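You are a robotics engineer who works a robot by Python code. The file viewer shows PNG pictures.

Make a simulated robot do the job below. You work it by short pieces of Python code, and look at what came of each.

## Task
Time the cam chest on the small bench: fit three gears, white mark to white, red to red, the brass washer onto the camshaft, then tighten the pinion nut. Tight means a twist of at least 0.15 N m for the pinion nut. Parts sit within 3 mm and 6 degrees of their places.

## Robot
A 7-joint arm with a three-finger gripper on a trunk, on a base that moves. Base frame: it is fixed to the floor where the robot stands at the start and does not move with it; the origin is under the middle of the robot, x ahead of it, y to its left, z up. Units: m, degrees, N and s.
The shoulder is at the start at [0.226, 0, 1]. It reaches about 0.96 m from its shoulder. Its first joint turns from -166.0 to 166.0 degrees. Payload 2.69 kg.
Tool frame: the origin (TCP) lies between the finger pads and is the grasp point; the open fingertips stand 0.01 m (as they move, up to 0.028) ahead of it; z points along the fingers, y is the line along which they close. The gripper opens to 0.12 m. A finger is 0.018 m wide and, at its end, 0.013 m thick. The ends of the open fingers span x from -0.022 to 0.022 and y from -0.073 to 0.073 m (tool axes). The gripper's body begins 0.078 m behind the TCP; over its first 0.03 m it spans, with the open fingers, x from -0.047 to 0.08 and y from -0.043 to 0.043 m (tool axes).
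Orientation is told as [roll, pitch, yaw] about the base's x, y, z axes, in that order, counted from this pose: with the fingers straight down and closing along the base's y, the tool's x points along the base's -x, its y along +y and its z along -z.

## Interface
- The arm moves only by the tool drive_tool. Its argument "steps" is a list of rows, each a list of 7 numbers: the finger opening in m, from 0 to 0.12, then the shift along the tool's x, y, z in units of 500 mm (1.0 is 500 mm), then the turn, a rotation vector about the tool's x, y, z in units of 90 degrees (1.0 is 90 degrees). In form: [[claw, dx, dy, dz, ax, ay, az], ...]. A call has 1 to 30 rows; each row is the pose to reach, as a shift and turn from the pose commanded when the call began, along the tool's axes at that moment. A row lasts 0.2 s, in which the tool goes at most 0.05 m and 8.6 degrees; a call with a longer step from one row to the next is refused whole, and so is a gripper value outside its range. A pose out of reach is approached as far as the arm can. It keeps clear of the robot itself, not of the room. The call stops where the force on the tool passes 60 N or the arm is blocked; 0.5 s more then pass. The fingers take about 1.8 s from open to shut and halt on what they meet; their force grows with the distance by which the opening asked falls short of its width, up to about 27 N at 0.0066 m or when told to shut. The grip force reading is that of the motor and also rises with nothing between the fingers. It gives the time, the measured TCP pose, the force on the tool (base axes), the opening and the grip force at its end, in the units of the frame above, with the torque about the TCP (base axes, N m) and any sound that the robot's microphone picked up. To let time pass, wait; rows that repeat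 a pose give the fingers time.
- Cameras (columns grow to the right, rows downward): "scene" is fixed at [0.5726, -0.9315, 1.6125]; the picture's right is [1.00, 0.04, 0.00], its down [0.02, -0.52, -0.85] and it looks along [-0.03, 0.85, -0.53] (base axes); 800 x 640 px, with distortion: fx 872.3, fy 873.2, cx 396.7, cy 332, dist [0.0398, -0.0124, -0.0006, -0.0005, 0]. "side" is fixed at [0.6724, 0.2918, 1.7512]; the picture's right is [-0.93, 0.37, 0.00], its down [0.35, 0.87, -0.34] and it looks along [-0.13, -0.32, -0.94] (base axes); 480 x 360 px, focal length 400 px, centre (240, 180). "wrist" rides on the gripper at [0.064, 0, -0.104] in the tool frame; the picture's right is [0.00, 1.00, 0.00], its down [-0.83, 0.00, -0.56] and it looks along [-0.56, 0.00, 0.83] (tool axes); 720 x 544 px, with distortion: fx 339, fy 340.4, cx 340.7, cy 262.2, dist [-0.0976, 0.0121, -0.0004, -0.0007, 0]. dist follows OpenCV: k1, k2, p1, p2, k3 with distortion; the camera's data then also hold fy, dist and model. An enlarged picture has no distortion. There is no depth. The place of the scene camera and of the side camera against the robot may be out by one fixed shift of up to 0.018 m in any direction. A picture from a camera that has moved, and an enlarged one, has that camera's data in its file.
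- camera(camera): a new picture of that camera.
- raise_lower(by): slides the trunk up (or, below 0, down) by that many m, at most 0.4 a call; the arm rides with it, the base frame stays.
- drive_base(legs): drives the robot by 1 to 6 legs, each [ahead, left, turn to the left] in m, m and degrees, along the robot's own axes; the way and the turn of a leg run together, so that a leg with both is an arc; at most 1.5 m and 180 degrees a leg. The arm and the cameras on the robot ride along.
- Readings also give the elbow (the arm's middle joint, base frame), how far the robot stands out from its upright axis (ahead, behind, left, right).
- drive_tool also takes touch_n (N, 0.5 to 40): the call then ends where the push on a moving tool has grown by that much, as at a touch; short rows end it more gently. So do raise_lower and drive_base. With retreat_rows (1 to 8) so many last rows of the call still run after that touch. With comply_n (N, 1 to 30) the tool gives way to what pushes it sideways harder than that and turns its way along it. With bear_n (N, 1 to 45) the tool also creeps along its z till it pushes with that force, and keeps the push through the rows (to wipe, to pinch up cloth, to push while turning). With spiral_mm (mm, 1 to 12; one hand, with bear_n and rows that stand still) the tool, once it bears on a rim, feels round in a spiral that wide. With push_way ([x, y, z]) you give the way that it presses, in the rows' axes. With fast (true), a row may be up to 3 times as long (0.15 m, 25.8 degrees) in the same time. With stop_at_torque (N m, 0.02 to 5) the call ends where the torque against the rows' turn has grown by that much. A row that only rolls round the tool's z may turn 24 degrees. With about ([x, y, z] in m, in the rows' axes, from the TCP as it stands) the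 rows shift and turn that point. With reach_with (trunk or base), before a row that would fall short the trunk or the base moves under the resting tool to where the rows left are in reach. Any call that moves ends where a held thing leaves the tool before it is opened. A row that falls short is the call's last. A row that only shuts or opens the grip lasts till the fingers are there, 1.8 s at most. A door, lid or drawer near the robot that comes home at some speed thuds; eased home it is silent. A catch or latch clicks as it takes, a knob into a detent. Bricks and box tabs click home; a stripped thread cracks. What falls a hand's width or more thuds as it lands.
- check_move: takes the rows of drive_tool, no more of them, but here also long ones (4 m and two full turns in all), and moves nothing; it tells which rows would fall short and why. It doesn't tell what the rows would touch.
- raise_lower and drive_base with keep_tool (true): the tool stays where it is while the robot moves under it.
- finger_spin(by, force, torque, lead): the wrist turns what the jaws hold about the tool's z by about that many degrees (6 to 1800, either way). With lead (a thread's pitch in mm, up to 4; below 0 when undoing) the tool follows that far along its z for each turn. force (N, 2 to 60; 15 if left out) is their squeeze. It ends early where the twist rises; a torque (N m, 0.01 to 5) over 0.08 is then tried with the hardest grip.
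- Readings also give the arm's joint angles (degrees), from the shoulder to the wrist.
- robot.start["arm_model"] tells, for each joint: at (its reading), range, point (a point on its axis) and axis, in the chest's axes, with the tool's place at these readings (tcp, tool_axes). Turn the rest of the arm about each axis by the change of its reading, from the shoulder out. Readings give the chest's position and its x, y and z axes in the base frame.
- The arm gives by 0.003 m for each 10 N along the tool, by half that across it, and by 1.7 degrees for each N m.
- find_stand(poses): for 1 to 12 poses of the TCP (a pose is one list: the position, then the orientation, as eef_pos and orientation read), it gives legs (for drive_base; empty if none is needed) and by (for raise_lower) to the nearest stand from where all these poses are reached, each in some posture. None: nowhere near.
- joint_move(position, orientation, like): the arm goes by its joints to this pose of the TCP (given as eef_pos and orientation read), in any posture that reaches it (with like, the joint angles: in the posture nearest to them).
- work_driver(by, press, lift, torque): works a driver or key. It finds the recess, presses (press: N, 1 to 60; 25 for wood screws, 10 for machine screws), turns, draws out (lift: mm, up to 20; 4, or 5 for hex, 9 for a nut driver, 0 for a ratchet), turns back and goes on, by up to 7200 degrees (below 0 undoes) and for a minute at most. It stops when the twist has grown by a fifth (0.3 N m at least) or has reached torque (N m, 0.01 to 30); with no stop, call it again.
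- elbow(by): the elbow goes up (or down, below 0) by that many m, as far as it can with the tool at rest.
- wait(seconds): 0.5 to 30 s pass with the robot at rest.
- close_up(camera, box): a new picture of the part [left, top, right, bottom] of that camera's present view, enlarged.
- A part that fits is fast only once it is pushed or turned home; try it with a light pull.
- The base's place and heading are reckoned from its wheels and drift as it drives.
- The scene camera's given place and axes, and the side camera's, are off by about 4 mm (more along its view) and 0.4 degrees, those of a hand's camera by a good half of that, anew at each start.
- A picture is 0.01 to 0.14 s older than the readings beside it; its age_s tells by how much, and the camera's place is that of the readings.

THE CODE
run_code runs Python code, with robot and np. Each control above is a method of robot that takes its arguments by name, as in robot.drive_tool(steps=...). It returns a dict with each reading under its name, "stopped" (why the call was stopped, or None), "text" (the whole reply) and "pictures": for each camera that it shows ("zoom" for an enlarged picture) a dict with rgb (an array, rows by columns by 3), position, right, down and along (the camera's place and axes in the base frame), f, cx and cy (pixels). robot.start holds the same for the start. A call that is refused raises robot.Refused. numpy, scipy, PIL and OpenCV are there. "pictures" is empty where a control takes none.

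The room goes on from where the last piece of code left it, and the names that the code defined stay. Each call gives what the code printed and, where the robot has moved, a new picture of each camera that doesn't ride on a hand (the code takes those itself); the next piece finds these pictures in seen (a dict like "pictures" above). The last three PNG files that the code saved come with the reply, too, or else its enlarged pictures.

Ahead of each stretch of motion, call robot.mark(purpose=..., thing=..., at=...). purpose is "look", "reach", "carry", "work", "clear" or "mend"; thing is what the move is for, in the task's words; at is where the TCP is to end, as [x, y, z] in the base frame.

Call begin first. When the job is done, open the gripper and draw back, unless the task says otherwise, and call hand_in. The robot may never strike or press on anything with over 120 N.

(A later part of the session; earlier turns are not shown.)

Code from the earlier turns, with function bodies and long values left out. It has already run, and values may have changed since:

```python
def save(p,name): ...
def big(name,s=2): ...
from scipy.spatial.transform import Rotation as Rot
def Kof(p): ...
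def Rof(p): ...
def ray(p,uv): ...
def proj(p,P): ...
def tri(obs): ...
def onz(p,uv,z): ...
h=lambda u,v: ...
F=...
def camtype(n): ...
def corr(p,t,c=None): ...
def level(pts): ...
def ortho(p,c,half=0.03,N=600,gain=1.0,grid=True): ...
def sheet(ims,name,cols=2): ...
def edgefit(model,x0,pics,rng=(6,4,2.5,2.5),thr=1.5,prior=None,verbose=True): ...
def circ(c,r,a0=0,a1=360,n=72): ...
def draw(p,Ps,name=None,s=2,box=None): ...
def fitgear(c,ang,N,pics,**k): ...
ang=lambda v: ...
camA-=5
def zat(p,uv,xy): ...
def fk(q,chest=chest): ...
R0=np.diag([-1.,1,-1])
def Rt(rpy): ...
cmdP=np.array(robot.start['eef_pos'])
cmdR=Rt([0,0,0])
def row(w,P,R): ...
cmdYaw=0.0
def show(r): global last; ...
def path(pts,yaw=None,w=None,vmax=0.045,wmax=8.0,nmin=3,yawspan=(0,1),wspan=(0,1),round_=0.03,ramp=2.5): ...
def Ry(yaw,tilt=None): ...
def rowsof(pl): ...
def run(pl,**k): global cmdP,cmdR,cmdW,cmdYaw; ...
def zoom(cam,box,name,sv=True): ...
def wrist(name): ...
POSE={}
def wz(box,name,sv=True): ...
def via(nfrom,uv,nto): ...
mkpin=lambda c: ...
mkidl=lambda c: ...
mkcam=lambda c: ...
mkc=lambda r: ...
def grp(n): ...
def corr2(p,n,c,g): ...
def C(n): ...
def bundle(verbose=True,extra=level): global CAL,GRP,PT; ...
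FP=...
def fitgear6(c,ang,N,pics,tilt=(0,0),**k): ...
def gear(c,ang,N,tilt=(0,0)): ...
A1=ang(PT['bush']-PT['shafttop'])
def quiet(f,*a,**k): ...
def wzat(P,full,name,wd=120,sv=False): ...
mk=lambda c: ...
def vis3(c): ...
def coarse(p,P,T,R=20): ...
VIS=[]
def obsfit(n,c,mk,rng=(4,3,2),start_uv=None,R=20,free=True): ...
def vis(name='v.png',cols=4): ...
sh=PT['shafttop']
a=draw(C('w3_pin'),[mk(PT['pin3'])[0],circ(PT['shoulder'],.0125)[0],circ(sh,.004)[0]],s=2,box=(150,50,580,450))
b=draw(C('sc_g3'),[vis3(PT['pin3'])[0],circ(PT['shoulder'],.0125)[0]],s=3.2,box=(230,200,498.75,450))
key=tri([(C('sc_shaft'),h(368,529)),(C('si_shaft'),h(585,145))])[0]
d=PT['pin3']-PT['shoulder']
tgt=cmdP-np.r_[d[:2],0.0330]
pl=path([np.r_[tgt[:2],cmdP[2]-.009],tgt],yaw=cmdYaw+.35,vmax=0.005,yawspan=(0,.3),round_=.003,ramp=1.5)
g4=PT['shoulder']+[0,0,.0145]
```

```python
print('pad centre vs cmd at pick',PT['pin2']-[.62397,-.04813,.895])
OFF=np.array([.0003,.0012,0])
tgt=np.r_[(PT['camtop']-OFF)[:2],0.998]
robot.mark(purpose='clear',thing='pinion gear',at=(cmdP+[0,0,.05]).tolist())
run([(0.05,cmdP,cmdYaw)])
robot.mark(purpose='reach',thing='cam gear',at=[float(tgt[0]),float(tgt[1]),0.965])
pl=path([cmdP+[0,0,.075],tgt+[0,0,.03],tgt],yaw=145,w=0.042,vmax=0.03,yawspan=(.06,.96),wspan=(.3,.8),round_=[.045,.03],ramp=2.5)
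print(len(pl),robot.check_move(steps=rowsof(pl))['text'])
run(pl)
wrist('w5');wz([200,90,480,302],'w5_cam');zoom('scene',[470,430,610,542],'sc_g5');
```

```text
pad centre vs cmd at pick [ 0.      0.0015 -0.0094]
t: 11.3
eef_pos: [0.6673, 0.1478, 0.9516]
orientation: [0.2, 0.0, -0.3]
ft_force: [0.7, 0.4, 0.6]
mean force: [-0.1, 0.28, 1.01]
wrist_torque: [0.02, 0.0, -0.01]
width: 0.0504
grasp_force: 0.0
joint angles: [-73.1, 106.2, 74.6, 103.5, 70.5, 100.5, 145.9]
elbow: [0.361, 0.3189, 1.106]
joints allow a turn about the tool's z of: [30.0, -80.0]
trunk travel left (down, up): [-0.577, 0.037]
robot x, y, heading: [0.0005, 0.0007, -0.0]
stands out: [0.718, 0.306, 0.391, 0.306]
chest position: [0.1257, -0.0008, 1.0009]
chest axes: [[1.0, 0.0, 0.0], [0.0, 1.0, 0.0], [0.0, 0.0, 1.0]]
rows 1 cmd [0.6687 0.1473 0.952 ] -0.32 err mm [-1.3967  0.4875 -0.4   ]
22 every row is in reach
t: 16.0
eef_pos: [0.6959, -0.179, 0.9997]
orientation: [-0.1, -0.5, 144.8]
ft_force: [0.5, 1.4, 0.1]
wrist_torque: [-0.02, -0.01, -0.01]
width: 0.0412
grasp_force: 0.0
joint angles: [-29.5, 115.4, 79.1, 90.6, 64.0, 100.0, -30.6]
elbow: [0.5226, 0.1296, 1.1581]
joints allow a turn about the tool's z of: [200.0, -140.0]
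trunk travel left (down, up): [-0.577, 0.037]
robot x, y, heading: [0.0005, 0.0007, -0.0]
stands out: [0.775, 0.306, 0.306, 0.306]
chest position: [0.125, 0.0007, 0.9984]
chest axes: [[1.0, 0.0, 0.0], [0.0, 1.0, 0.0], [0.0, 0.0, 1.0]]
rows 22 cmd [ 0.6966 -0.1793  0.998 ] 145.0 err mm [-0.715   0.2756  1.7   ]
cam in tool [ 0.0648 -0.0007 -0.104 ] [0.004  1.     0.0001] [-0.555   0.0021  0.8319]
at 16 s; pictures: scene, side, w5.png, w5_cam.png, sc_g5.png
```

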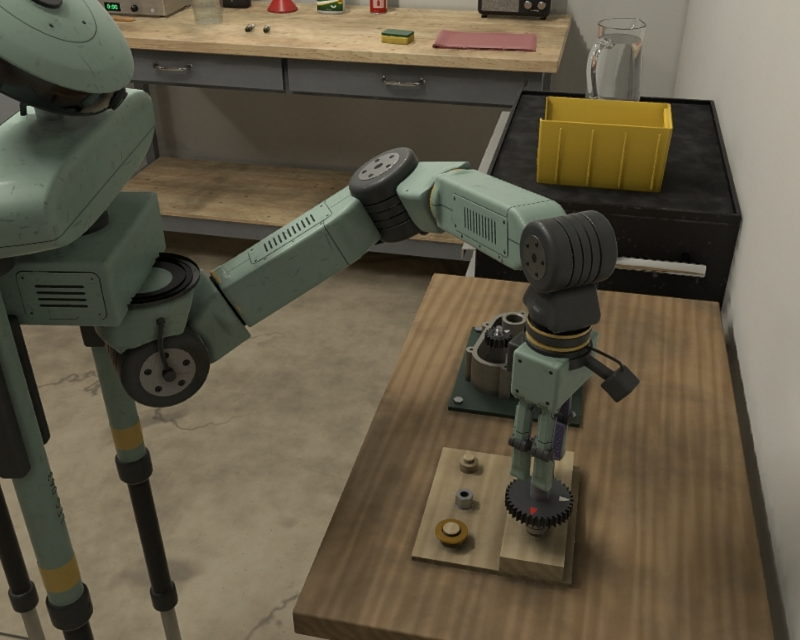

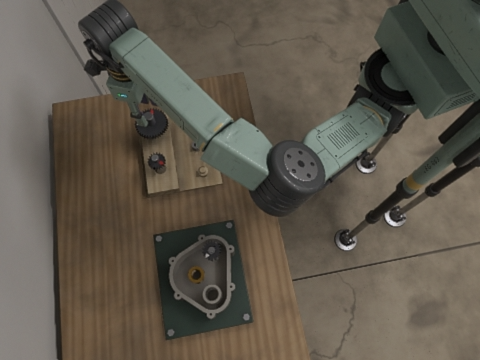

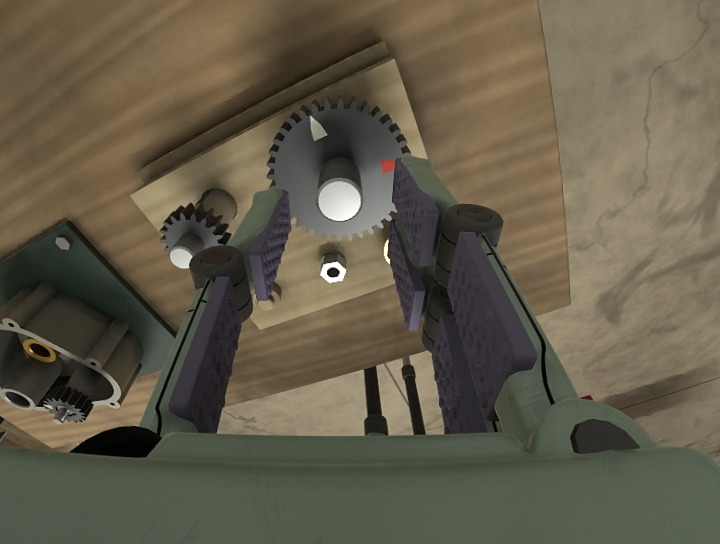

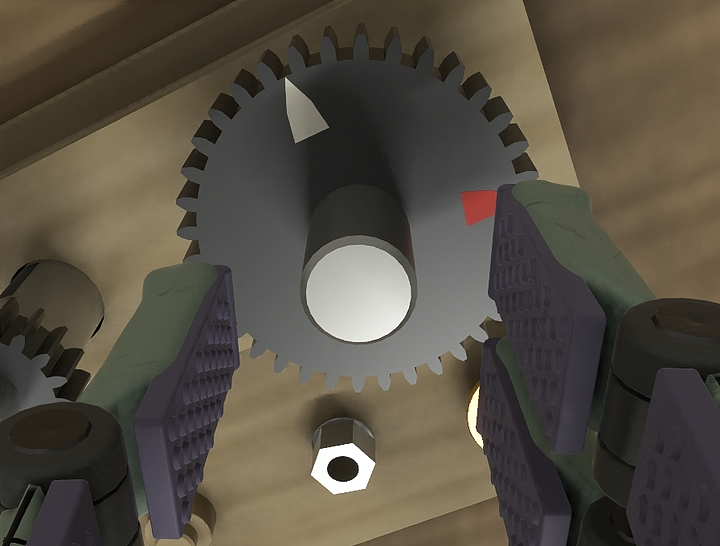

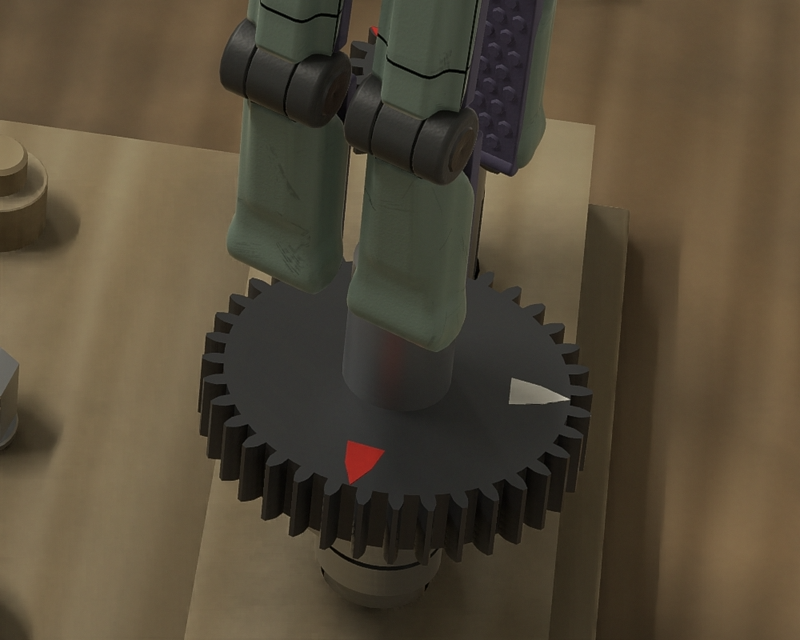

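```python
mkcam=lambda c:gear(c,np.radians(camA+5),36)
F['cam'].append(obsfit('w5_cam',PT['cam'],mkcam,R=12))
F['camtop']=[quiet(obsfit,n,PT['camtop'],mkc(.0094),R=12 if n[0]=='w' else 0,rng=(2,2),free=False) for n in('sc_cam','w5_cam')]
F['nut'].append(obsfit('w5_cam',PT['nut'],mkc(.0053),R=8))
for e in['e5','e6']:
    wzat(PT[e],'w5','w5_'+e);F[e].append(quiet(obsfit,'w5_'+e,PT[e],mkc(.00268),R=10))
vis(cols=3);bundle(False)
print(fitgear6(PT['cam'],camA+5,36,['w5_cam'],rng=(4,3,2)),PT['cam'],PT['camtop'])
Rs=[];
for n in['w1_pin','w2_pin','w3_pin','w4_pin','w5_cam']:
    p=C(n);R=Rof(p);eP,eR,cP,cR=POSE[n];Rs+=[R.T@eR];print(n,'meas',R.T@(eP-p['position'])*1000,'cmd',R.T@(cP-p['position'])*1000)
RCT=Rot.from_matrix(Rs).mean().as_matrix()
gs=[]
for n,k in[('w2_pin','pin2'),('w3_pin','pin3'),('w4_pin','pin4')]:
    p=C(n);g=Rof(p).T@(PT[k]-p['position'])-RCT[:,2]*.0095;gs.append(g);print(k,g*1000)
PCT=np.mean(gs,0)
def toolpose(n):
    p=C(n);R=Rof(p);return p['position']+R@PCT,R@RCT
def rpy(R): return Rot.from_matrix(R@R0.T).as_euler('xyz',degrees=True)
def tiltof(R): z=-R[:,2];return np.degrees([-z[1],z[0]])
for n in['w1_pin','w2_pin','w3_pin','w4_pin','w5_cam']:
    P,R=toolpose(n);print(n,(P-POSE[n][2])*1000,tiltof(R),rpy(R)[2]-rpy(POSE[n][3])[2])
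P,R=toolpose('w1_f')
for k,o in FP.items():
    X,e=tri([(C(n),uv) for n,uv in o]);print(k,R.T@(X-P)*1000)
P,R=toolpose('w5');print('camtop in tool',R.T@(PT['camtop']-P)*1000)
```

```text
n [309] of 360 inl 0.76 med 0.26
w5_cam [ 0.696  -0.1785  0.933 ] shift [ 0.7997 -0.0499  0.8133]
   n [72] of 72 inl 1.0 med 0.03
w5_cam [ 0.6153 -0.1144  0.8741] shift [0.6779 0.3133 2.2825]
  known sc_grip [ 0.6809 -1.9736]
  known sc_grip [0.6922 0.8396]
cost 13.576649671303926 CAL/SIG [-0.31  0.72 -0.72  0.16  0.28  1.32  0.16 -1.05  0.39  0.12 -0.48 -0.44 -0.59  0.31  0.39  0.36  1.23  1.27 -0.24 -0.59  1.04]
{'w0': array([ 0.5, -0.4,  0.7,  0. , -0.9, -0.2]), 'w1': array([-0.2, -0. , -0.5, -0. ,  0.3, -0.6]), 'w2': array([-0.5,  0. , -0.1, -0. ,  0.2,  0. ]), 'w3': array([-1.4,  0.2,  0.5,  0.1,  0.6,  0.3]), 'w4': array([ 1.7, -0.1, -0.6, -0.1, -0.2, -0.2]), 'w5': array([ 0.2,  0.2, -0. ,  0.2, -0.4,  0.1])}
   n [309] of 360 inl 0.76 med 0.25
(array([ 0.6965, -0.1782,  0.9329]), np.float64(-5.812772937697196), array([-0.0296, -0.0397])) [ 0.6968 -0.1784  0.9337] [ 0.6968 -0.1785  0.9639]
w1_pin meas [  0.5016  -8.7977 118.3769] cmd [  0.3376  -8.311  117.86  ]
w2_pin meas [  0.4616  -7.1256 117.948 ] cmd [ -0.0944  -7.1451 119.2565]
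w3_pin meas [ -0.7329  -7.697  117.5704] cmd [ -0.5111  -7.5054 118.3019]
w4_pin meas [  0.4003  -7.3099 117.6734] cmd [ -0.3885  -7.903  119.8045]
w5_cam meas [  0.3214  -5.9118 118.6193] cmd [  0.1388  -7.4828 119.6071]
pin2 [  0.3505  -6.0554 119.8354]
pin3 [  0.4145  -5.9331 119.052 ]
pin4 [  0.3355  -5.9431 119.4175]
w1_pin [ 0.9582  2.6477 -0.0059] [0.1484 0.0754] 0.08664146236019121
w2_pin [-0.0558  1.1627  0.5036] [0.1118 0.167 ] 0.08730734196544176
w3_pin [ 1.9126  0.8513 -0.0865] [ 0.2378 -0.0472] -0.2133290786465022
w4_pin [1.3934 0.7445 1.3857] [ 0.1051 -0.2474] -0.05766524417401653
w5_cam [-1.0711  0.4731  0.9887] [0.3936 0.2745] -0.23793929360266475
a [23.5347 29.0897 23.473 ]
b [ 5.7855 28.784  23.1473]
c [-2.4072 29.0962 23.5439]
d [-20.1008  28.8554  22.9777]
e [ 10.11   -30.1761  24.2951]
f [ -7.3455 -29.5638  22.6169]
A [ 24.039   30.0954 -24.0074]
B [  6.3571  30.1889 -22.9663]
C [ -0.7723  29.6552 -24.9513]
D [-19.7513  30.4306 -22.8626]
E [ 10.5558 -31.5478 -23.1439]
camtop in tool [ 1.144  -0.9128 35.1299]
at 16 s; pictures: v.png
```

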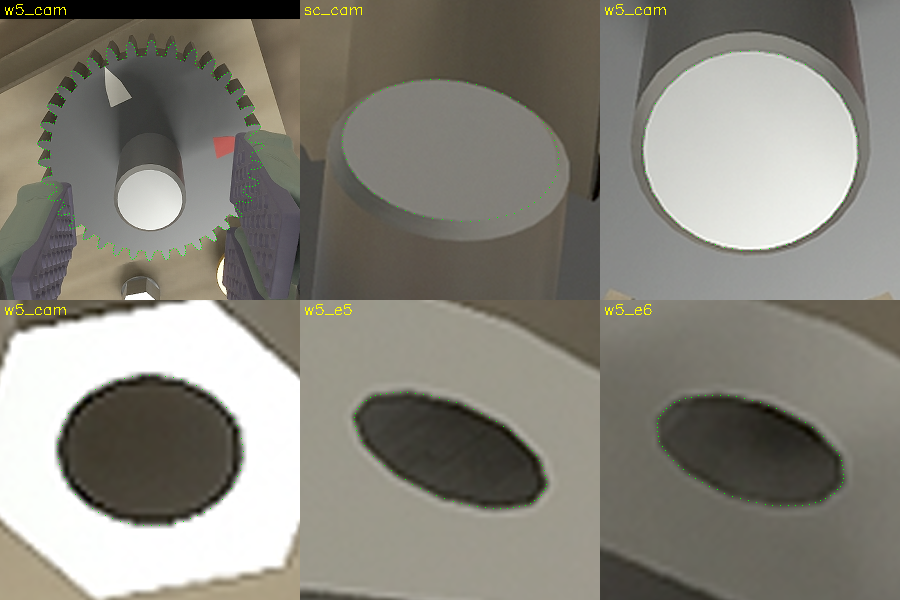

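```python
PCT=PCT+RCT@np.array([.0016,-.00045,-.0002])
P,R=toolpose('w5');d=PT['camtop']-(P+R@np.array([0,.0004,.012]));print(d*1000)
tgt=np.r_[(cmdP+d)[:2],0.9645]
robot.mark(purpose='reach',thing='cam gear',at=tgt.tolist())
pl=path([tgt],w=0.034,vmax=0.015,ramp=2)+[(0.010,tgt,cmdYaw)]
run(pl)
wrist('w6');wz([200,90,480,302],'w6_cam');zoom('scene',[470,430,610,542],'sc_g6');
```

```text
[  0.0137   1.128  -23.323 ]
t: 18.0
eef_pos: [0.6951, -0.1775, 0.9659]
orientation: [-0.1, -0.3, 145.2]
ft_force: [-0.1, 0.3, 1.2]
wrist_torque: [0.03, 0.0, 0.0]
width: 0.0199
grasp_force: 25.6
joint angles: [-30.4, 113.1, 81.1, 94.0, 66.0, 96.8, -32.0]
elbow: [0.5282, 0.1341, 1.1463]
joints allow a turn about the tool's z of: [210.0, -140.0]
trunk travel left (down, up): [-0.577, 0.037]
robot x, y, heading: [0.0005, 0.0007, -0.0]
stands out: [0.775, 0.306, 0.306, 0.306]
chest position: [0.125, 0.0008, 0.9984]
chest axes: [[1.0, 0.0001, 0.0001], [-0.0001, 1.0, -0.0001], [-0.0001, 0.0001, 1.0]]
rows 6 cmd [ 0.6966 -0.1781  0.9645] 145.0 err mm [-1.5287  0.6476  1.4   ]
cam in tool [ 0.0655 -0.0006 -0.1047] [ 0.0046  1.     -0.0017] [-0.5557  0.004   0.8314]
at 18 s; pictures: scene, side, w6.png, w6_cam.png, sc_g6.png
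```

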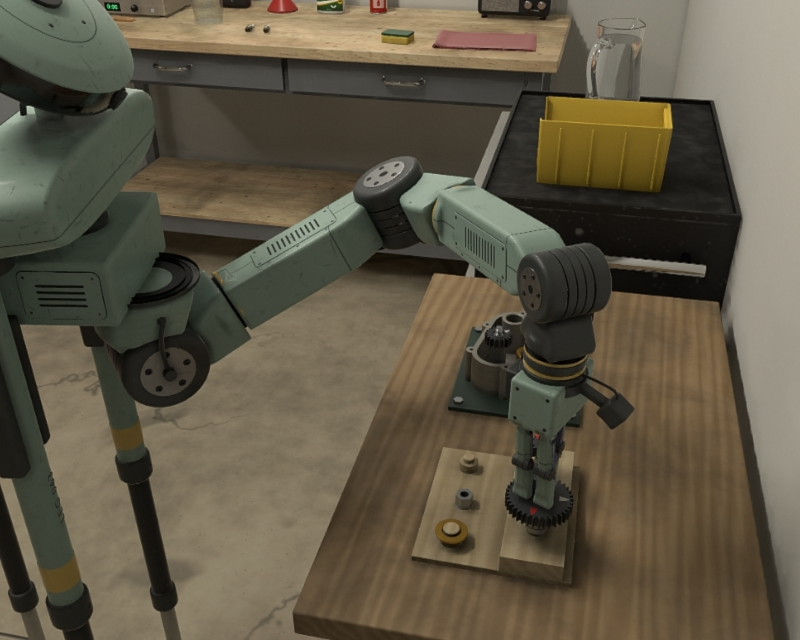

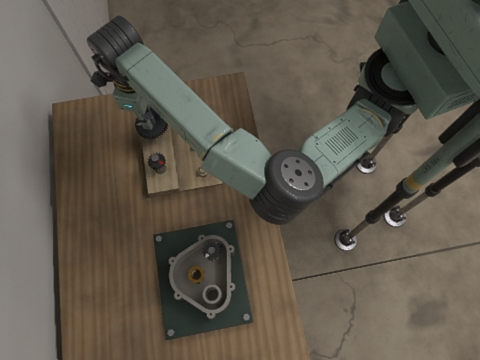

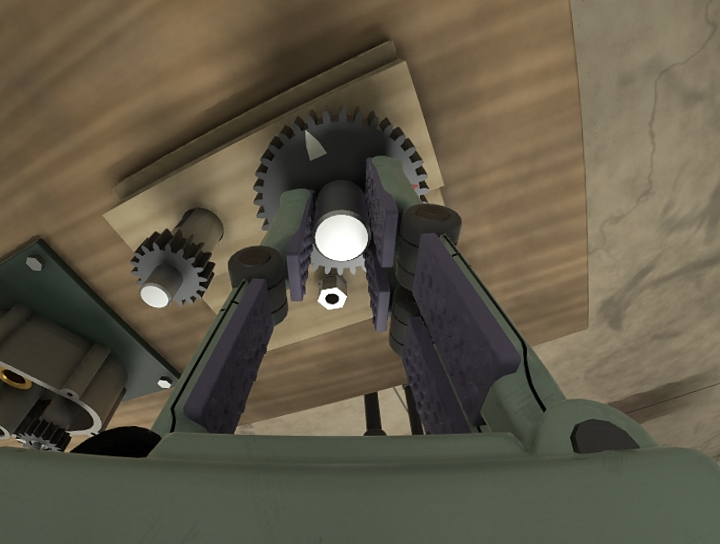

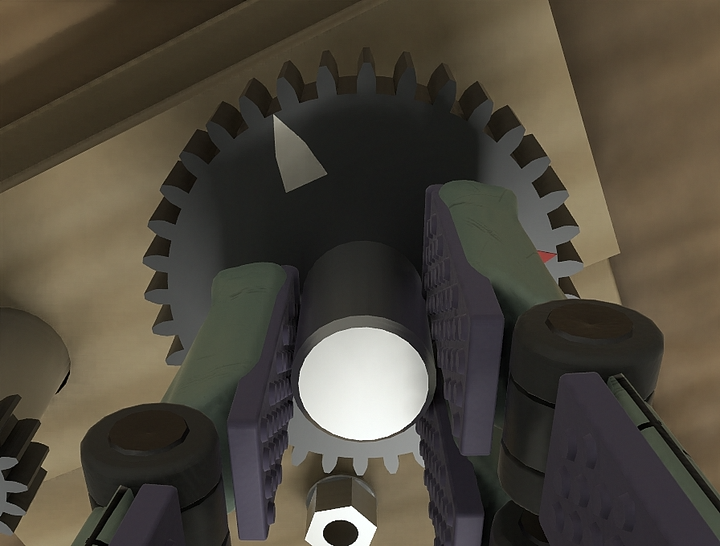

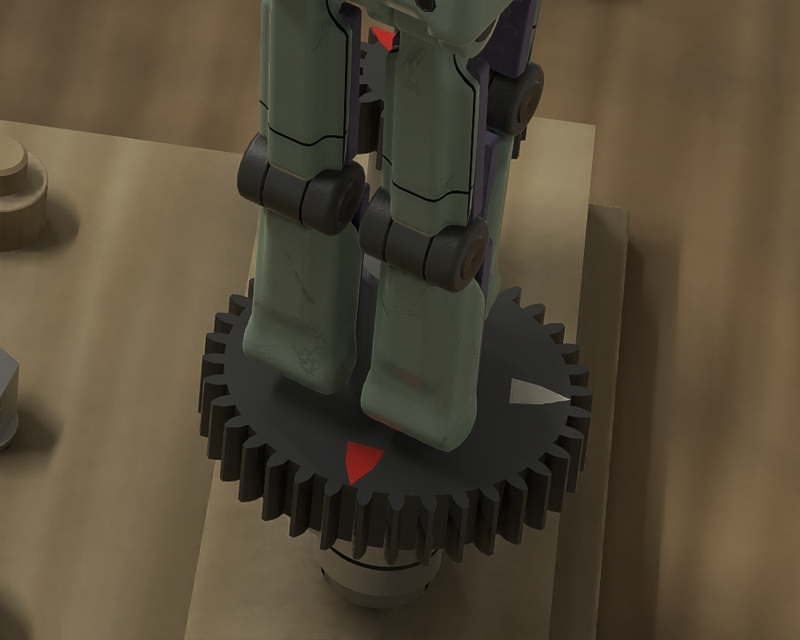

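```python
g=fitgear6(PT['cam'],camA+5,36,['sc_g6'],rng=(4,3,2));print(g)
A1=ang(PT['bush']-PT['shoulder']);A2=ang(PT['bore']-PT['bush']);print(A1,A2,np.linalg.norm((PT['bush']-PT['shoulder'])[:2]),np.linalg.norm((PT['bush']-PT['bore'])[:2]))
zoom('side',[178,238,238,283],'si_p6',False);print('pinion',fitgear6(PT['pin4'],A1,18,['si_p6'],rng=(3,2,2)))
dyaw=(A1+180-360)-(g[1]-5);print(dyaw)
tgt=np.r_[PT['bush'][:2]-[.0002,.0006],1.02]
robot.mark(purpose='carry',thing='cam gear',at=[float(tgt[0]),float(tgt[1]),0.975])
pl=path([np.r_[cmdP[:2],1.088],np.r_[tgt[:2],1.075],tgt],yaw=cmdYaw+dyaw,vmax=0.028,yawspan=(.09,.95),round_=[.065,.04],ramp=3.5)
print(len(pl),robot.check_move(steps=rowsof(pl))['text'])
for w,P,y in pl[:10]:print(P,round(y))
assert len(pl)<=30
run(pl)
wrist('w7');wz([200,50,480,262],'w7_cam');zoom('scene',[460,270,600,382],'sc_g7');
```

```text
n [293] of 360 inl 0.84 med 0.24
(array([ 0.6973, -0.1756,  0.9311]), np.float64(-5.654077142183266), array([0.0692, 0.0157]))
29.20133435367621 109.25022484482389 0.05446465808993707 0.054450314033196605
   n [152] of 180 inl 0.9 med 0.23
pinion (array([0.6702, 0.1474, 0.9406]), np.float64(29.565933746336892), array([ 0.2494, -0.2098]))
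-140.14458850414053
24 every row is in reach
[ 0.6966 -0.1781  0.9684] 145
[ 0.6966 -0.1781  0.98  ] 145
[ 0.6966 -0.1781  0.9995] 145
[ 0.6966 -0.1781  1.0242] 140
[ 0.6968 -0.1752  1.0474] 132
[ 0.6974 -0.1647  1.0681] 124
[ 0.6986 -0.1457  1.0812] 117
[ 0.6999 -0.1228  1.0856] 109
[ 0.7013 -0.0994  1.0851] 101
[ 0.7027 -0.076   1.0842] 93
t: 23.4
eef_pos: [0.7186, 0.1758, 1.0199]
orientation: [0.0, 0.0, 4.8]
ft_force: [-0.2, 0.6, -5.9]
wrist_torque: [0.04, 0.02, -0.03]
width: 0.0199
grasp_force: 25.9
joint angles: [-64.6, 108.5, 71.1, 84.3, 72.4, 109.7, 149.4]
elbow: [0.3996, 0.2939, 1.1238]
joints allow a turn about the tool's z of: [20.0, -320.0]
trunk travel left (down, up): [-0.577, 0.037]
robot x, y, heading: [0.0005, 0.0007, -0.0]
stands out: [0.767, 0.306, 0.358, 0.306]
chest position: [0.1254, 0.0008, 0.9987]
chest axes: [[1.0, 0.0, -0.0005], [0.0, 1.0, -0.0001], [0.0005, 0.0001, 1.0]]
rows 24 cmd [0.7177 0.1742 1.02  ] 4.86 err mm [ 0.8801  1.6452 -0.1   ]
cam in tool [ 0.0635 -0.0015 -0.1045] [0.0048 0.9999 0.0001] [-0.5556  0.0027  0.8315]
at 23 s; pictures: scene, side, w7.png, w7_cam.png, sc_g7.png
```

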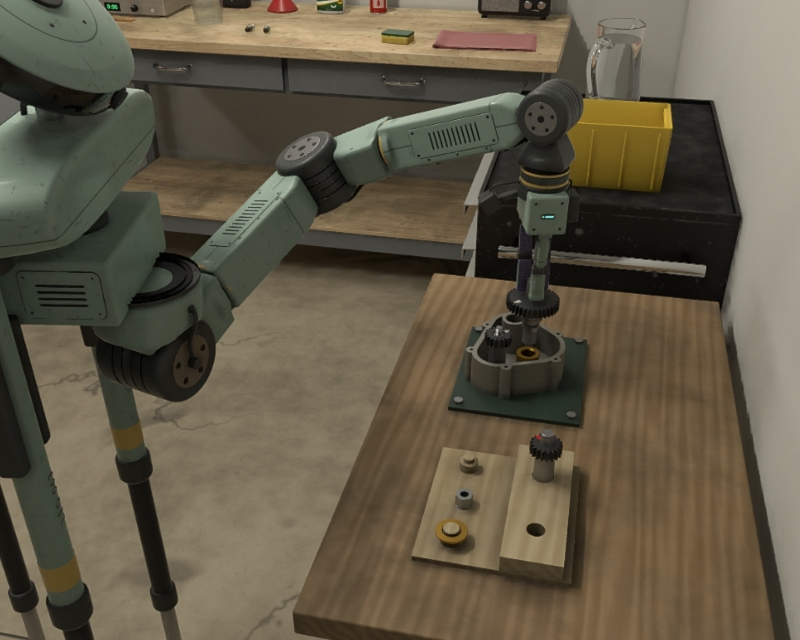

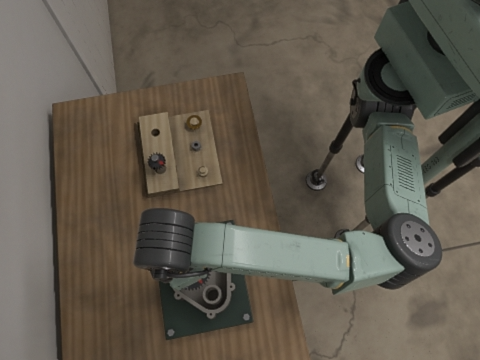

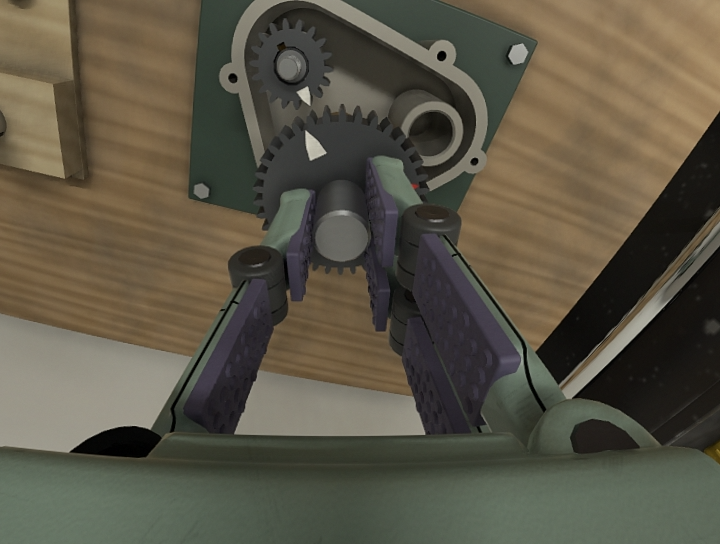

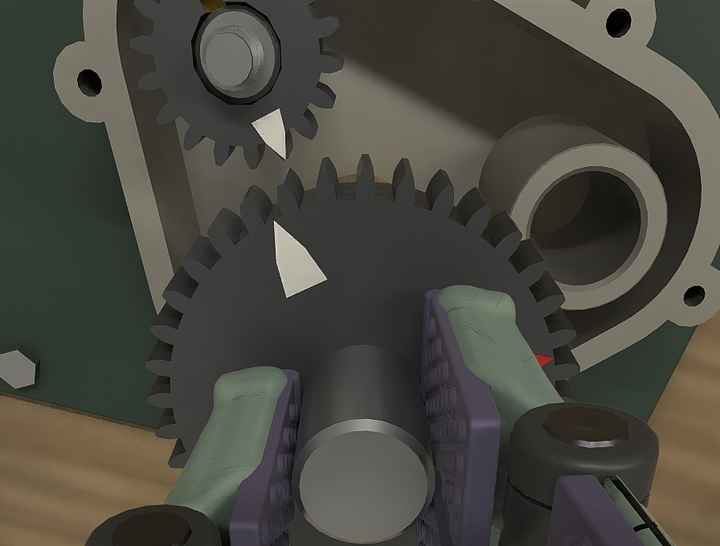

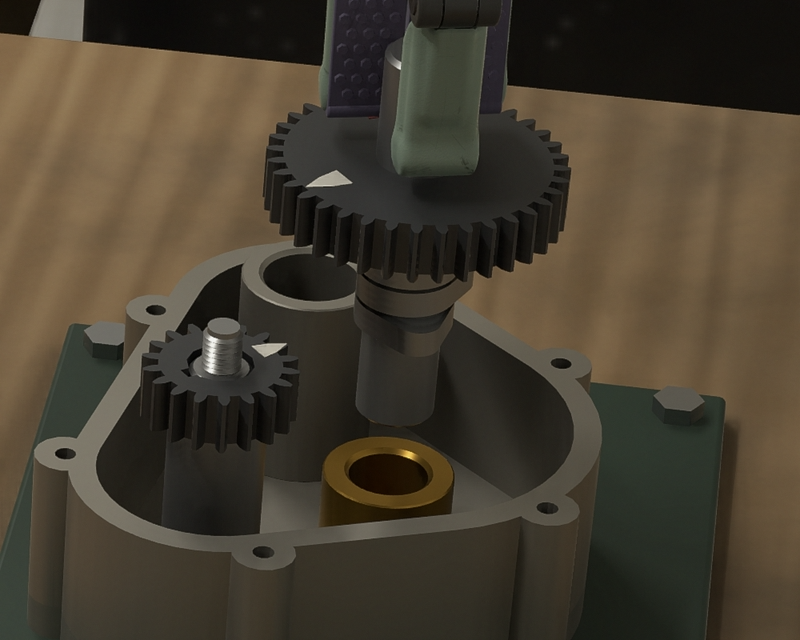

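```python
for e in['e2','e6']:
    wzat(PT[e],'w7','w7_'+e);F[e].append(quiet(obsfit,'w7_'+e,PT[e],mkc(.00268)))
wzat(PT['pin4'],'w7','w7_pin');wzat(PT['bore'],'w7','w7_bore')
mk=lambda c:gear(c,np.radians(29.5),18)
F['pin7']=[obsfit('w7_pin',PT['pin4'],mk),obsfit('sc_g7',PT['pin4'],mk,R=4),obsfit('si_p6',PT['pin4'],mk,R=4)]
F['shafttop'].append(obsfit('w7_pin',PT['shafttop'],mkc(.0041),start_uv=via('w7_cam',(229,61),'w7_pin'),R=3))
g7=np.r_[PT['bush'][:2],.988]
mk7=lambda c:gear(c,np.radians(A1+185),36)
def part(mk,a0,a1):
    def f(c):
        P,T=mk(c);a=(np.degrees(np.arctan2(P[:,1]-c[1],P[:,0]-c[0]))-a0)%360;m=a<(a1-a0);return P[m],T[m]
    return f
F['cam7']=[obsfit('w7_cam',g7,part(mk7,95.3,290.3),R=14),obsfit('sc_g7',g7,part(mk7,140.3,400.3),R=10)]
vis(cols=4);bundle(False)
print('pinion',fitgear6(PT['pin7'],29.5,18,['w7_pin'],rng=(4,3,2)),(PT['pin7']-PT['shoulder'])*1000)
for pics in(['w7_cam'],['sc_g7'],['w7_cam','sc_g7']):
    g=fitgear6(PT['cam7'],A1+185,36,pics,rng=(4,3,2));print(g,g[1]-185)
print('offset',(PT['cam7']-PT['bush'])*1000,'A1',ang(PT['bush']-PT['shoulder']))
P,R=toolpose('w7');print(P-cmdP,tiltof(R),R.T@(PT['cam7']-P))
c=PT['cam7']
draw(C('sc_g7'),[circ(c-[0,0,.074],.009)[0],circ(c-[0,0,.073],.01)[0],circ(PT['bush'],.0103)[0]],'o1.png',s=5,box=(300,300,500,520));
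```

```text
n [165] of 180 inl 0.95 med 0.27
w7_pin [0.6705 0.1475 0.9428] shift [-0.5878 -0.3416  1.0897]
   n [165] of 180 inl 0.94 med 0.24
sc_g7 [0.6702 0.1491 0.9433] shift [ 0.1296 -0.0188  1.2505]
   n [154] of 180 inl 0.9 med 0.24
si_p6 [0.6702 0.1474 0.9404] shift [-0.2575  0.6453  3.5449]
   n [71] of 72 inl 1.0 med 0.25
w7_pin [0.6709 0.147  0.9505] shift [-1.1305 -1.9641  3.7566]
   n [177] of 195 inl 0.79 med 0.26
w7_cam [0.7188 0.1753 0.9876] shift [0.4397 0.5543 0.834 ]
   n [251] of 260 inl 0.85 med 0.53
sc_g7 [0.7193 0.1819 0.9848] shift [ 1.6652 -0.98    7.7574]
  known sc_grip [ 0.7317 -2.0109]
  known sc_grip [0.6694 0.7525]
cost 14.148141343211485 CAL/SIG [-0.31  0.69 -0.72  0.12  0.25  1.39  0.15 -1.01  0.4   0.07 -0.52 -0.42 -0.65  0.34  0.41  0.37  1.24  1.26 -0.18 -0.64  1.13]
{'w0': array([ 0.5, -0.4,  0.7, -0. , -1. , -0.2]), 'w1': array([-0.1, -0. , -0.5, -0. ,  0.2, -0.6]), 'w2': array([-0.5, -0. , -0.1, -0. ,  0.2,  0. ]), 'w3': array([-1.3,  0.1,  0.5, -0. ,  0.5,  0.3]), 'w4': array([ 1.8, -0.3, -0.6, -0.2, -0.2, -0.2]), 'w5': array([ 0.2,  0.2, -0.1,  0.1, -0.4,  0.2]), 'w7': array([-0.2,  0.5,  0.1,  0.2,  0.2, -0.2])}
   n [165] of 180 inl 0.96 med 0.25
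pinion (array([0.6703, 0.1478, 0.9429]), np.float64(29.541091199505516), array([ 0.0207, -0.1799])) [-0.2096 -0.1265 14.6495]
   n [213] of 360 inl 0.73 med 0.3
(array([0.7186, 0.1755, 0.9877]), np.float64(214.16832745516334), array([-0.0907,  0.3116])) 29.168327455163336
   n [291] of 360 inl 0.95 med 0.25
(array([0.719 , 0.1789, 0.9863]), np.float64(214.19977837916986), array([-0.1088,  0.4113])) 29.199778379169857
   n [204, 290] of 360 inl 0.84 med 0.29
(array([0.7184, 0.1756, 0.9882]), np.float64(214.23834376547367), array([-0.156 ,  0.4208])) 29.238343765473672
offset [ 0.4536  0.8897 93.9184] A1 29.201119750409994
[0.0009 0.0011 0.0001] [0.0031 0.0144] [0.0002 0.0003 0.0318]
at 23 s; pictures: v.png, o1.png
```

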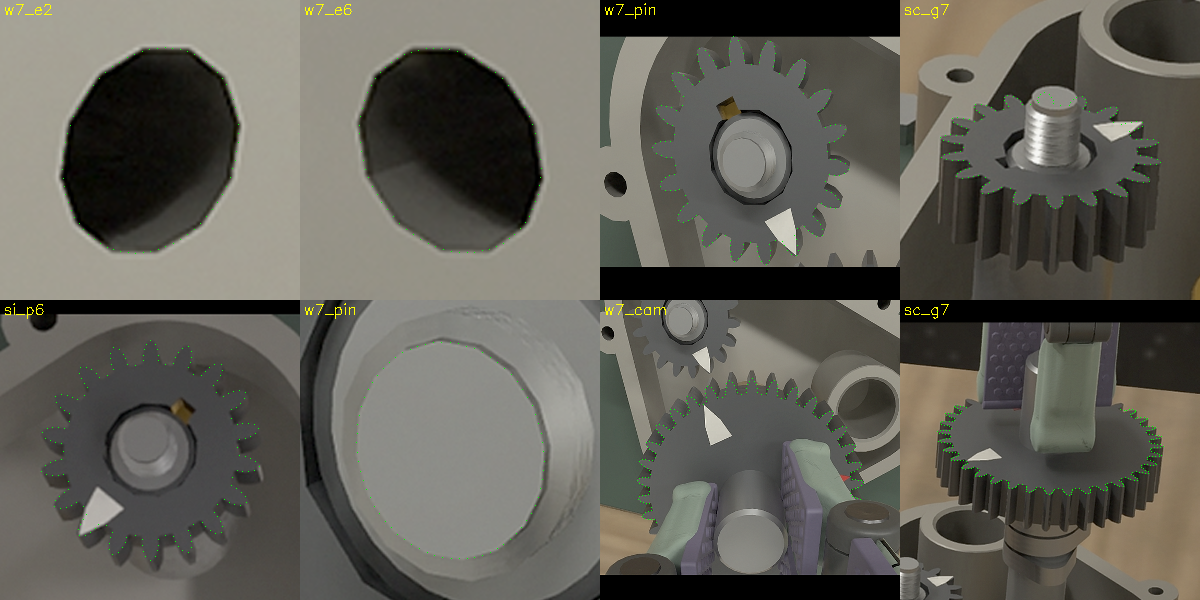

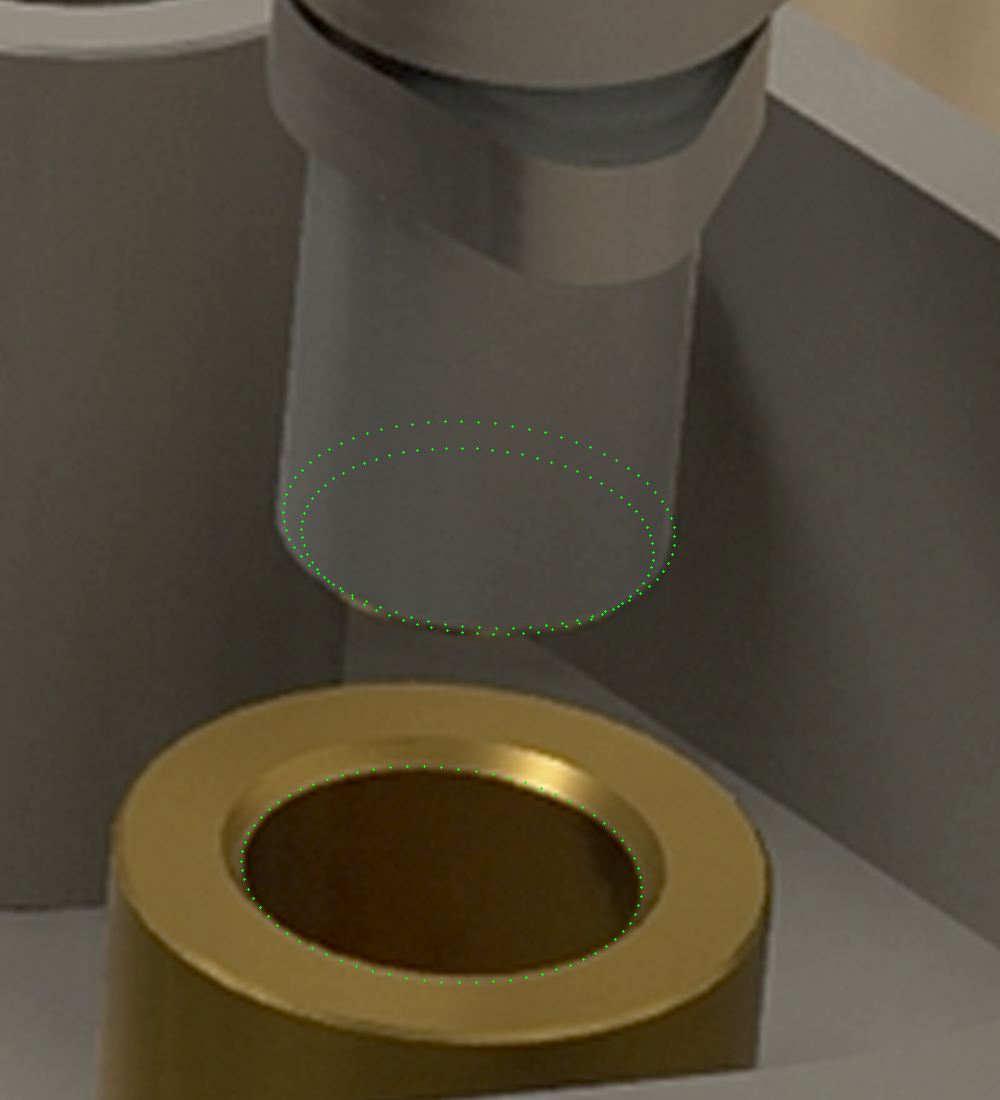

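```python
tgt=cmdP+np.array([-.00025,-.00085,-.0465])
robot.mark(purpose='carry',thing='cam gear',at=tgt.tolist())
pl=path([np.r_[tgt[:2],cmdP[2]-.010],tgt],yaw=cmdYaw-.15,vmax=0.005,yawspan=(0,.3),round_=.003,ramp=1.5)
run(pl,touch_n=13)
wrist('w8');wz([200,40,480,252],'w8_cam');zoom('scene',[460,270,600,382],'sc_g8');
```

```text
t: 26.1
eef_pos: [0.7174, 0.1731, 0.9754]
orientation: [0.1, 0.0, 4.8]
ft_force: [-0.5, 0.3, -0.3]
wrist_torque: [0.02, 0.04, -0.01]
width: 0.0199
grasp_force: 25.4
joint angles: [-66.4, 106.3, 74.8, 89.1, 73.4, 104.8, 148.2]
elbow: [0.3952, 0.303, 1.109]
joints allow a turn about the tool's z of: [20.0, -160.0]
trunk travel left (down, up): [-0.577, 0.037]
robot x, y, heading: [0.0005, 0.0007, -0.0]
stands out: [0.766, 0.306, 0.369, 0.306]
chest position: [0.125, 0.0007, 0.9987]
chest axes: [[1.0, 0.0, 0.0], [0.0, 1.0, 0.0], [0.0, 0.0, 1.0]]
rows 11 cmd [0.7175 0.1733 0.9735] 4.71 err mm [-0.0699 -0.2048  1.9   ]
cam in tool [ 0.0626  0.0004 -0.1043] [0.0038 0.9999 0.001 ] [-0.5566  0.0013  0.8308]
at 26 s; pictures: scene, side, w8.png, w8_cam.png, sc_g8.png
```

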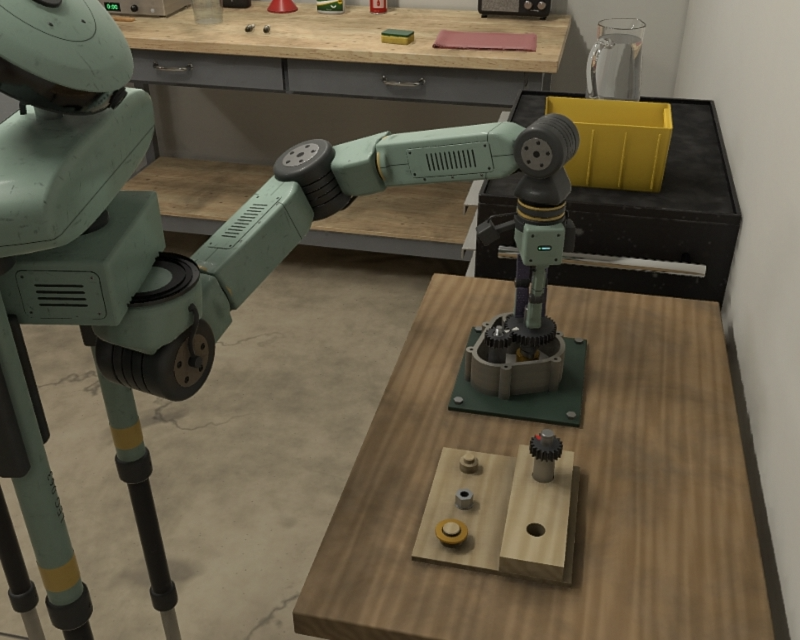

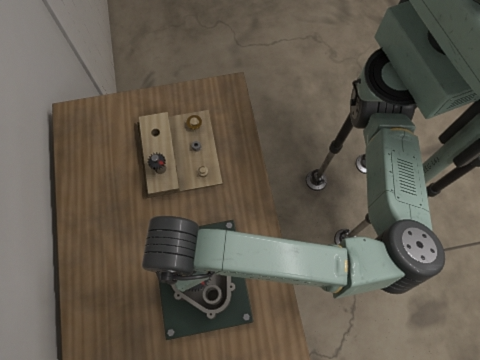

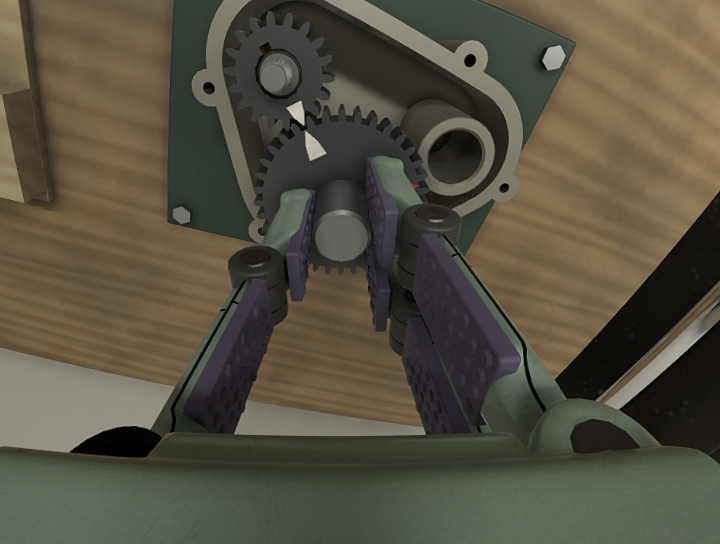

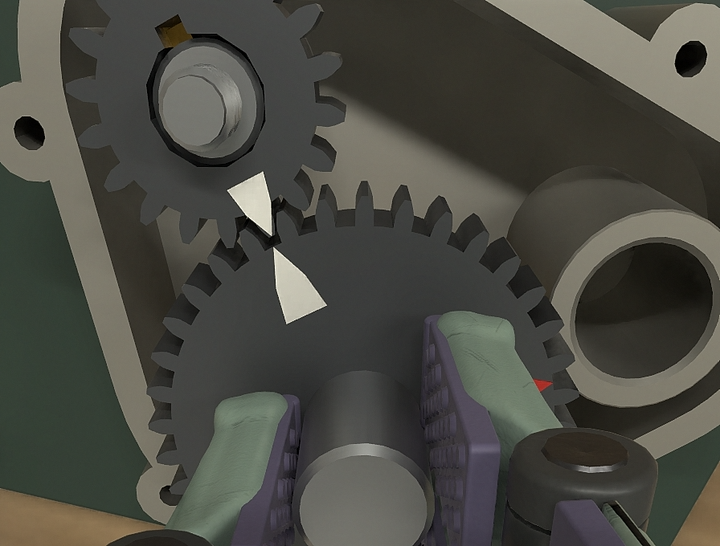

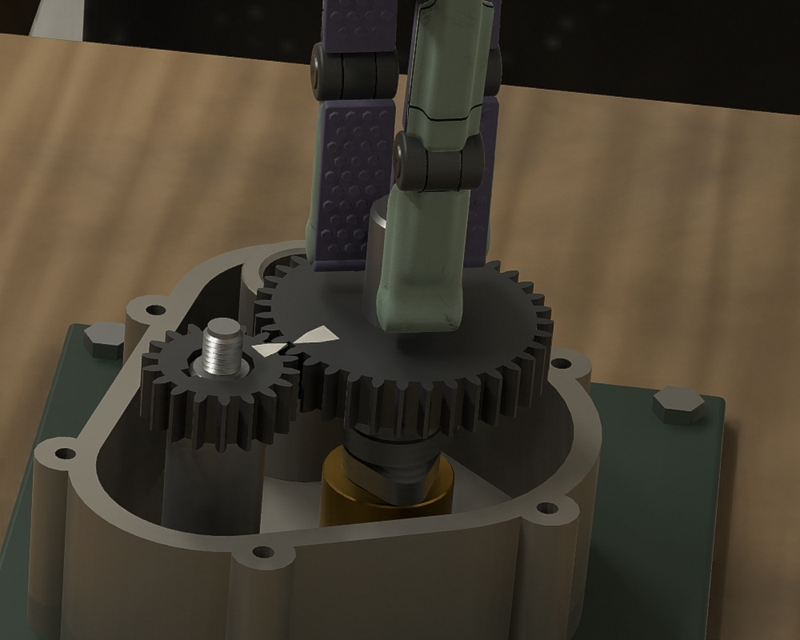

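```python
for e in['e2','e6']:
    F[e].append(quiet(obsfit,'w8_cam',PT[e],mkc(.00268)))
F['shafttop'].append(quiet(obsfit,'w8_cam',PT['shafttop'],mkc(.0041),start_uv=(195,110),R=2))
g8=np.r_[PT['bush'][:2],.944]
F['cam8']=[obsfit('w8_cam',g8,part(mk7,95.3,290.3),R=8),obsfit('sc_g8',g8,part(mk7,140.3,400.3),R=5)]
VIS.clear();bundle(False)
dz=PT['cam8'][2]-PT['pin7'][2];print('cam vs bush',(PT['cam8']-PT['bush'])*1000,'dz',dz)
assert abs(dz)<.001
tgt=np.r_[PT['idl'][:2],0.990]
robot.mark(purpose='clear',thing='cam gear',at=(cmdP+[0,0,.05]).tolist())
run([(0.034,cmdP,cmdYaw)])
robot.mark(purpose='reach',thing='small gear with the red mark',at=[float(tgt[0]),float(tgt[1]),0.962])
pl=path([np.r_[cmdP[:2],1.04],tgt+[0,0,.03],tgt],yaw=-15,vmax=0.035,yawspan=(.15,.9),round_=[.035,.03],ramp=3)
print(len(pl),robot.check_move(steps=rowsof(pl))['text'])
run(pl)
wrist('w9');wz([260,110,420,231],'w9_idl',False);zoom('scene',[470,390,610,502],'sc_g9');zoom('side',[170,238,240,298],'si_g9');big('si_g9')
```

```text
n [184] of 195 inl 0.76 med 0.5
w8_cam [0.7186 0.1744 0.9429] shift [-0.3343 -0.1081  1.2586]
   n [252] of 260 inl 0.95 med 0.25
sc_g8 [0.7187 0.1776 0.942 ] shift [0.8374 0.1945 3.5435]
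  known sc_grip [ 0.7567 -2.0714]
  known sc_grip [0.6802 0.6918]
cost 14.292853470735317 CAL/SIG [-0.31  0.7  -0.72  0.12  0.25  1.38  0.14 -1.01  0.41  0.06 -0.51 -0.42 -0.64  0.35  0.42  0.37  1.24  1.26 -0.15 -0.64  1.13]
{'w0': array([ 0.5, -0.4,  0.6, -0.1, -1. , -0.2]), 'w1': array([-0.1, -0. , -0.6, -0. ,  0.2, -0.6]), 'w2': array([-0.5, -0. , -0.1, -0. ,  0.2,  0. ]), 'w3': array([-1.3,  0.1,  0.5, -0. ,  0.5,  0.2]), 'w4': array([ 1.8, -0.3, -0.6, -0.2, -0.2, -0.2]), 'w5': array([ 0.2,  0.2, -0.1,  0.1, -0.3,  0.2]), 'w7': array([-0.2,  0.5,  0. ,  0.2,  0.2, -0.2]), 'w8': array([-0.1, -0.1,  0.3, -0. ,  0. ,  0.1])}
cam vs bush [ 0.2346 -0.3535 49.6331] dz 1.3860363217044203e-05
t: 27.3
eef_pos: [0.7176, 0.1732, 0.9754]
orientation: [0.0, 0.1, 4.8]
ft_force: [0.1, -0.1, 0.6]
mean force: [-0.08, 0.09, -1.37]
wrist_torque: [0.0, -0.01, 0.03]
width: 0.0335
grasp_force: 0.0
joint angles: [-66.3, 106.3, 74.8, 88.9, 73.4, 104.9, 148.2]
elbow: [0.3949, 0.3, 1.1092]
joints allow a turn about the tool's z of: [20.0, -160.0]
trunk travel left (down, up): [-0.576, 0.037]
robot x, y, heading: [0.0005, 0.0007, -0.0]
stands out: [0.767, 0.306, 0.369, 0.306]
chest position: [0.125, 0.0007, 0.9987]
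chest axes: [[1.0, 0.0, 0.0], [0.0, 1.0, 0.0], [0.0, 0.0, 1.0]]
rows 1 cmd [0.7175 0.1733 0.9735] 4.71 err mm [ 0.1301 -0.1048  1.9   ]
13 every row is in reach
t: 30.4
eef_pos: [0.7144, -0.0846, 0.9903]
orientation: [-0.1, -0.1, -15.1]
ft_force: [0.6, -0.6, 0.1]
wrist_torque: [-0.01, 0.03, 0.01]
width: 0.0335
grasp_force: 0.1
joint angles: [-41.0, 111.1, 75.5, 93.3, 67.5, 102.3, 137.7]
elbow: [0.4993, 0.1939, 1.1382]
joints allow a turn about the tool's z of: [30.0, -310.0]
trunk travel left (down, up): [-0.576, 0.037]
robot x, y, heading: [0.0005, 0.0007, -0.0]
stands out: [0.765, 0.306, 0.306, 0.306]
chest position: [0.125, 0.0007, 0.998]
chest axes: [[1.0, 0.0, 0.0], [0.0, 1.0, 0.0], [0.0, 0.0, 1.0]]
rows 13 cmd [ 0.7146 -0.085   0.99  ] -15.0 err mm [-0.1965  0.3697  0.3   ]
cam in tool [ 0.0618  0.0005 -0.1048] [ 0.005   1.     -0.0023] [-0.5541  0.0047  0.8324]
at 30 s; pictures: scene, side, w9.png, sc_g9.png, si_g9.png
```

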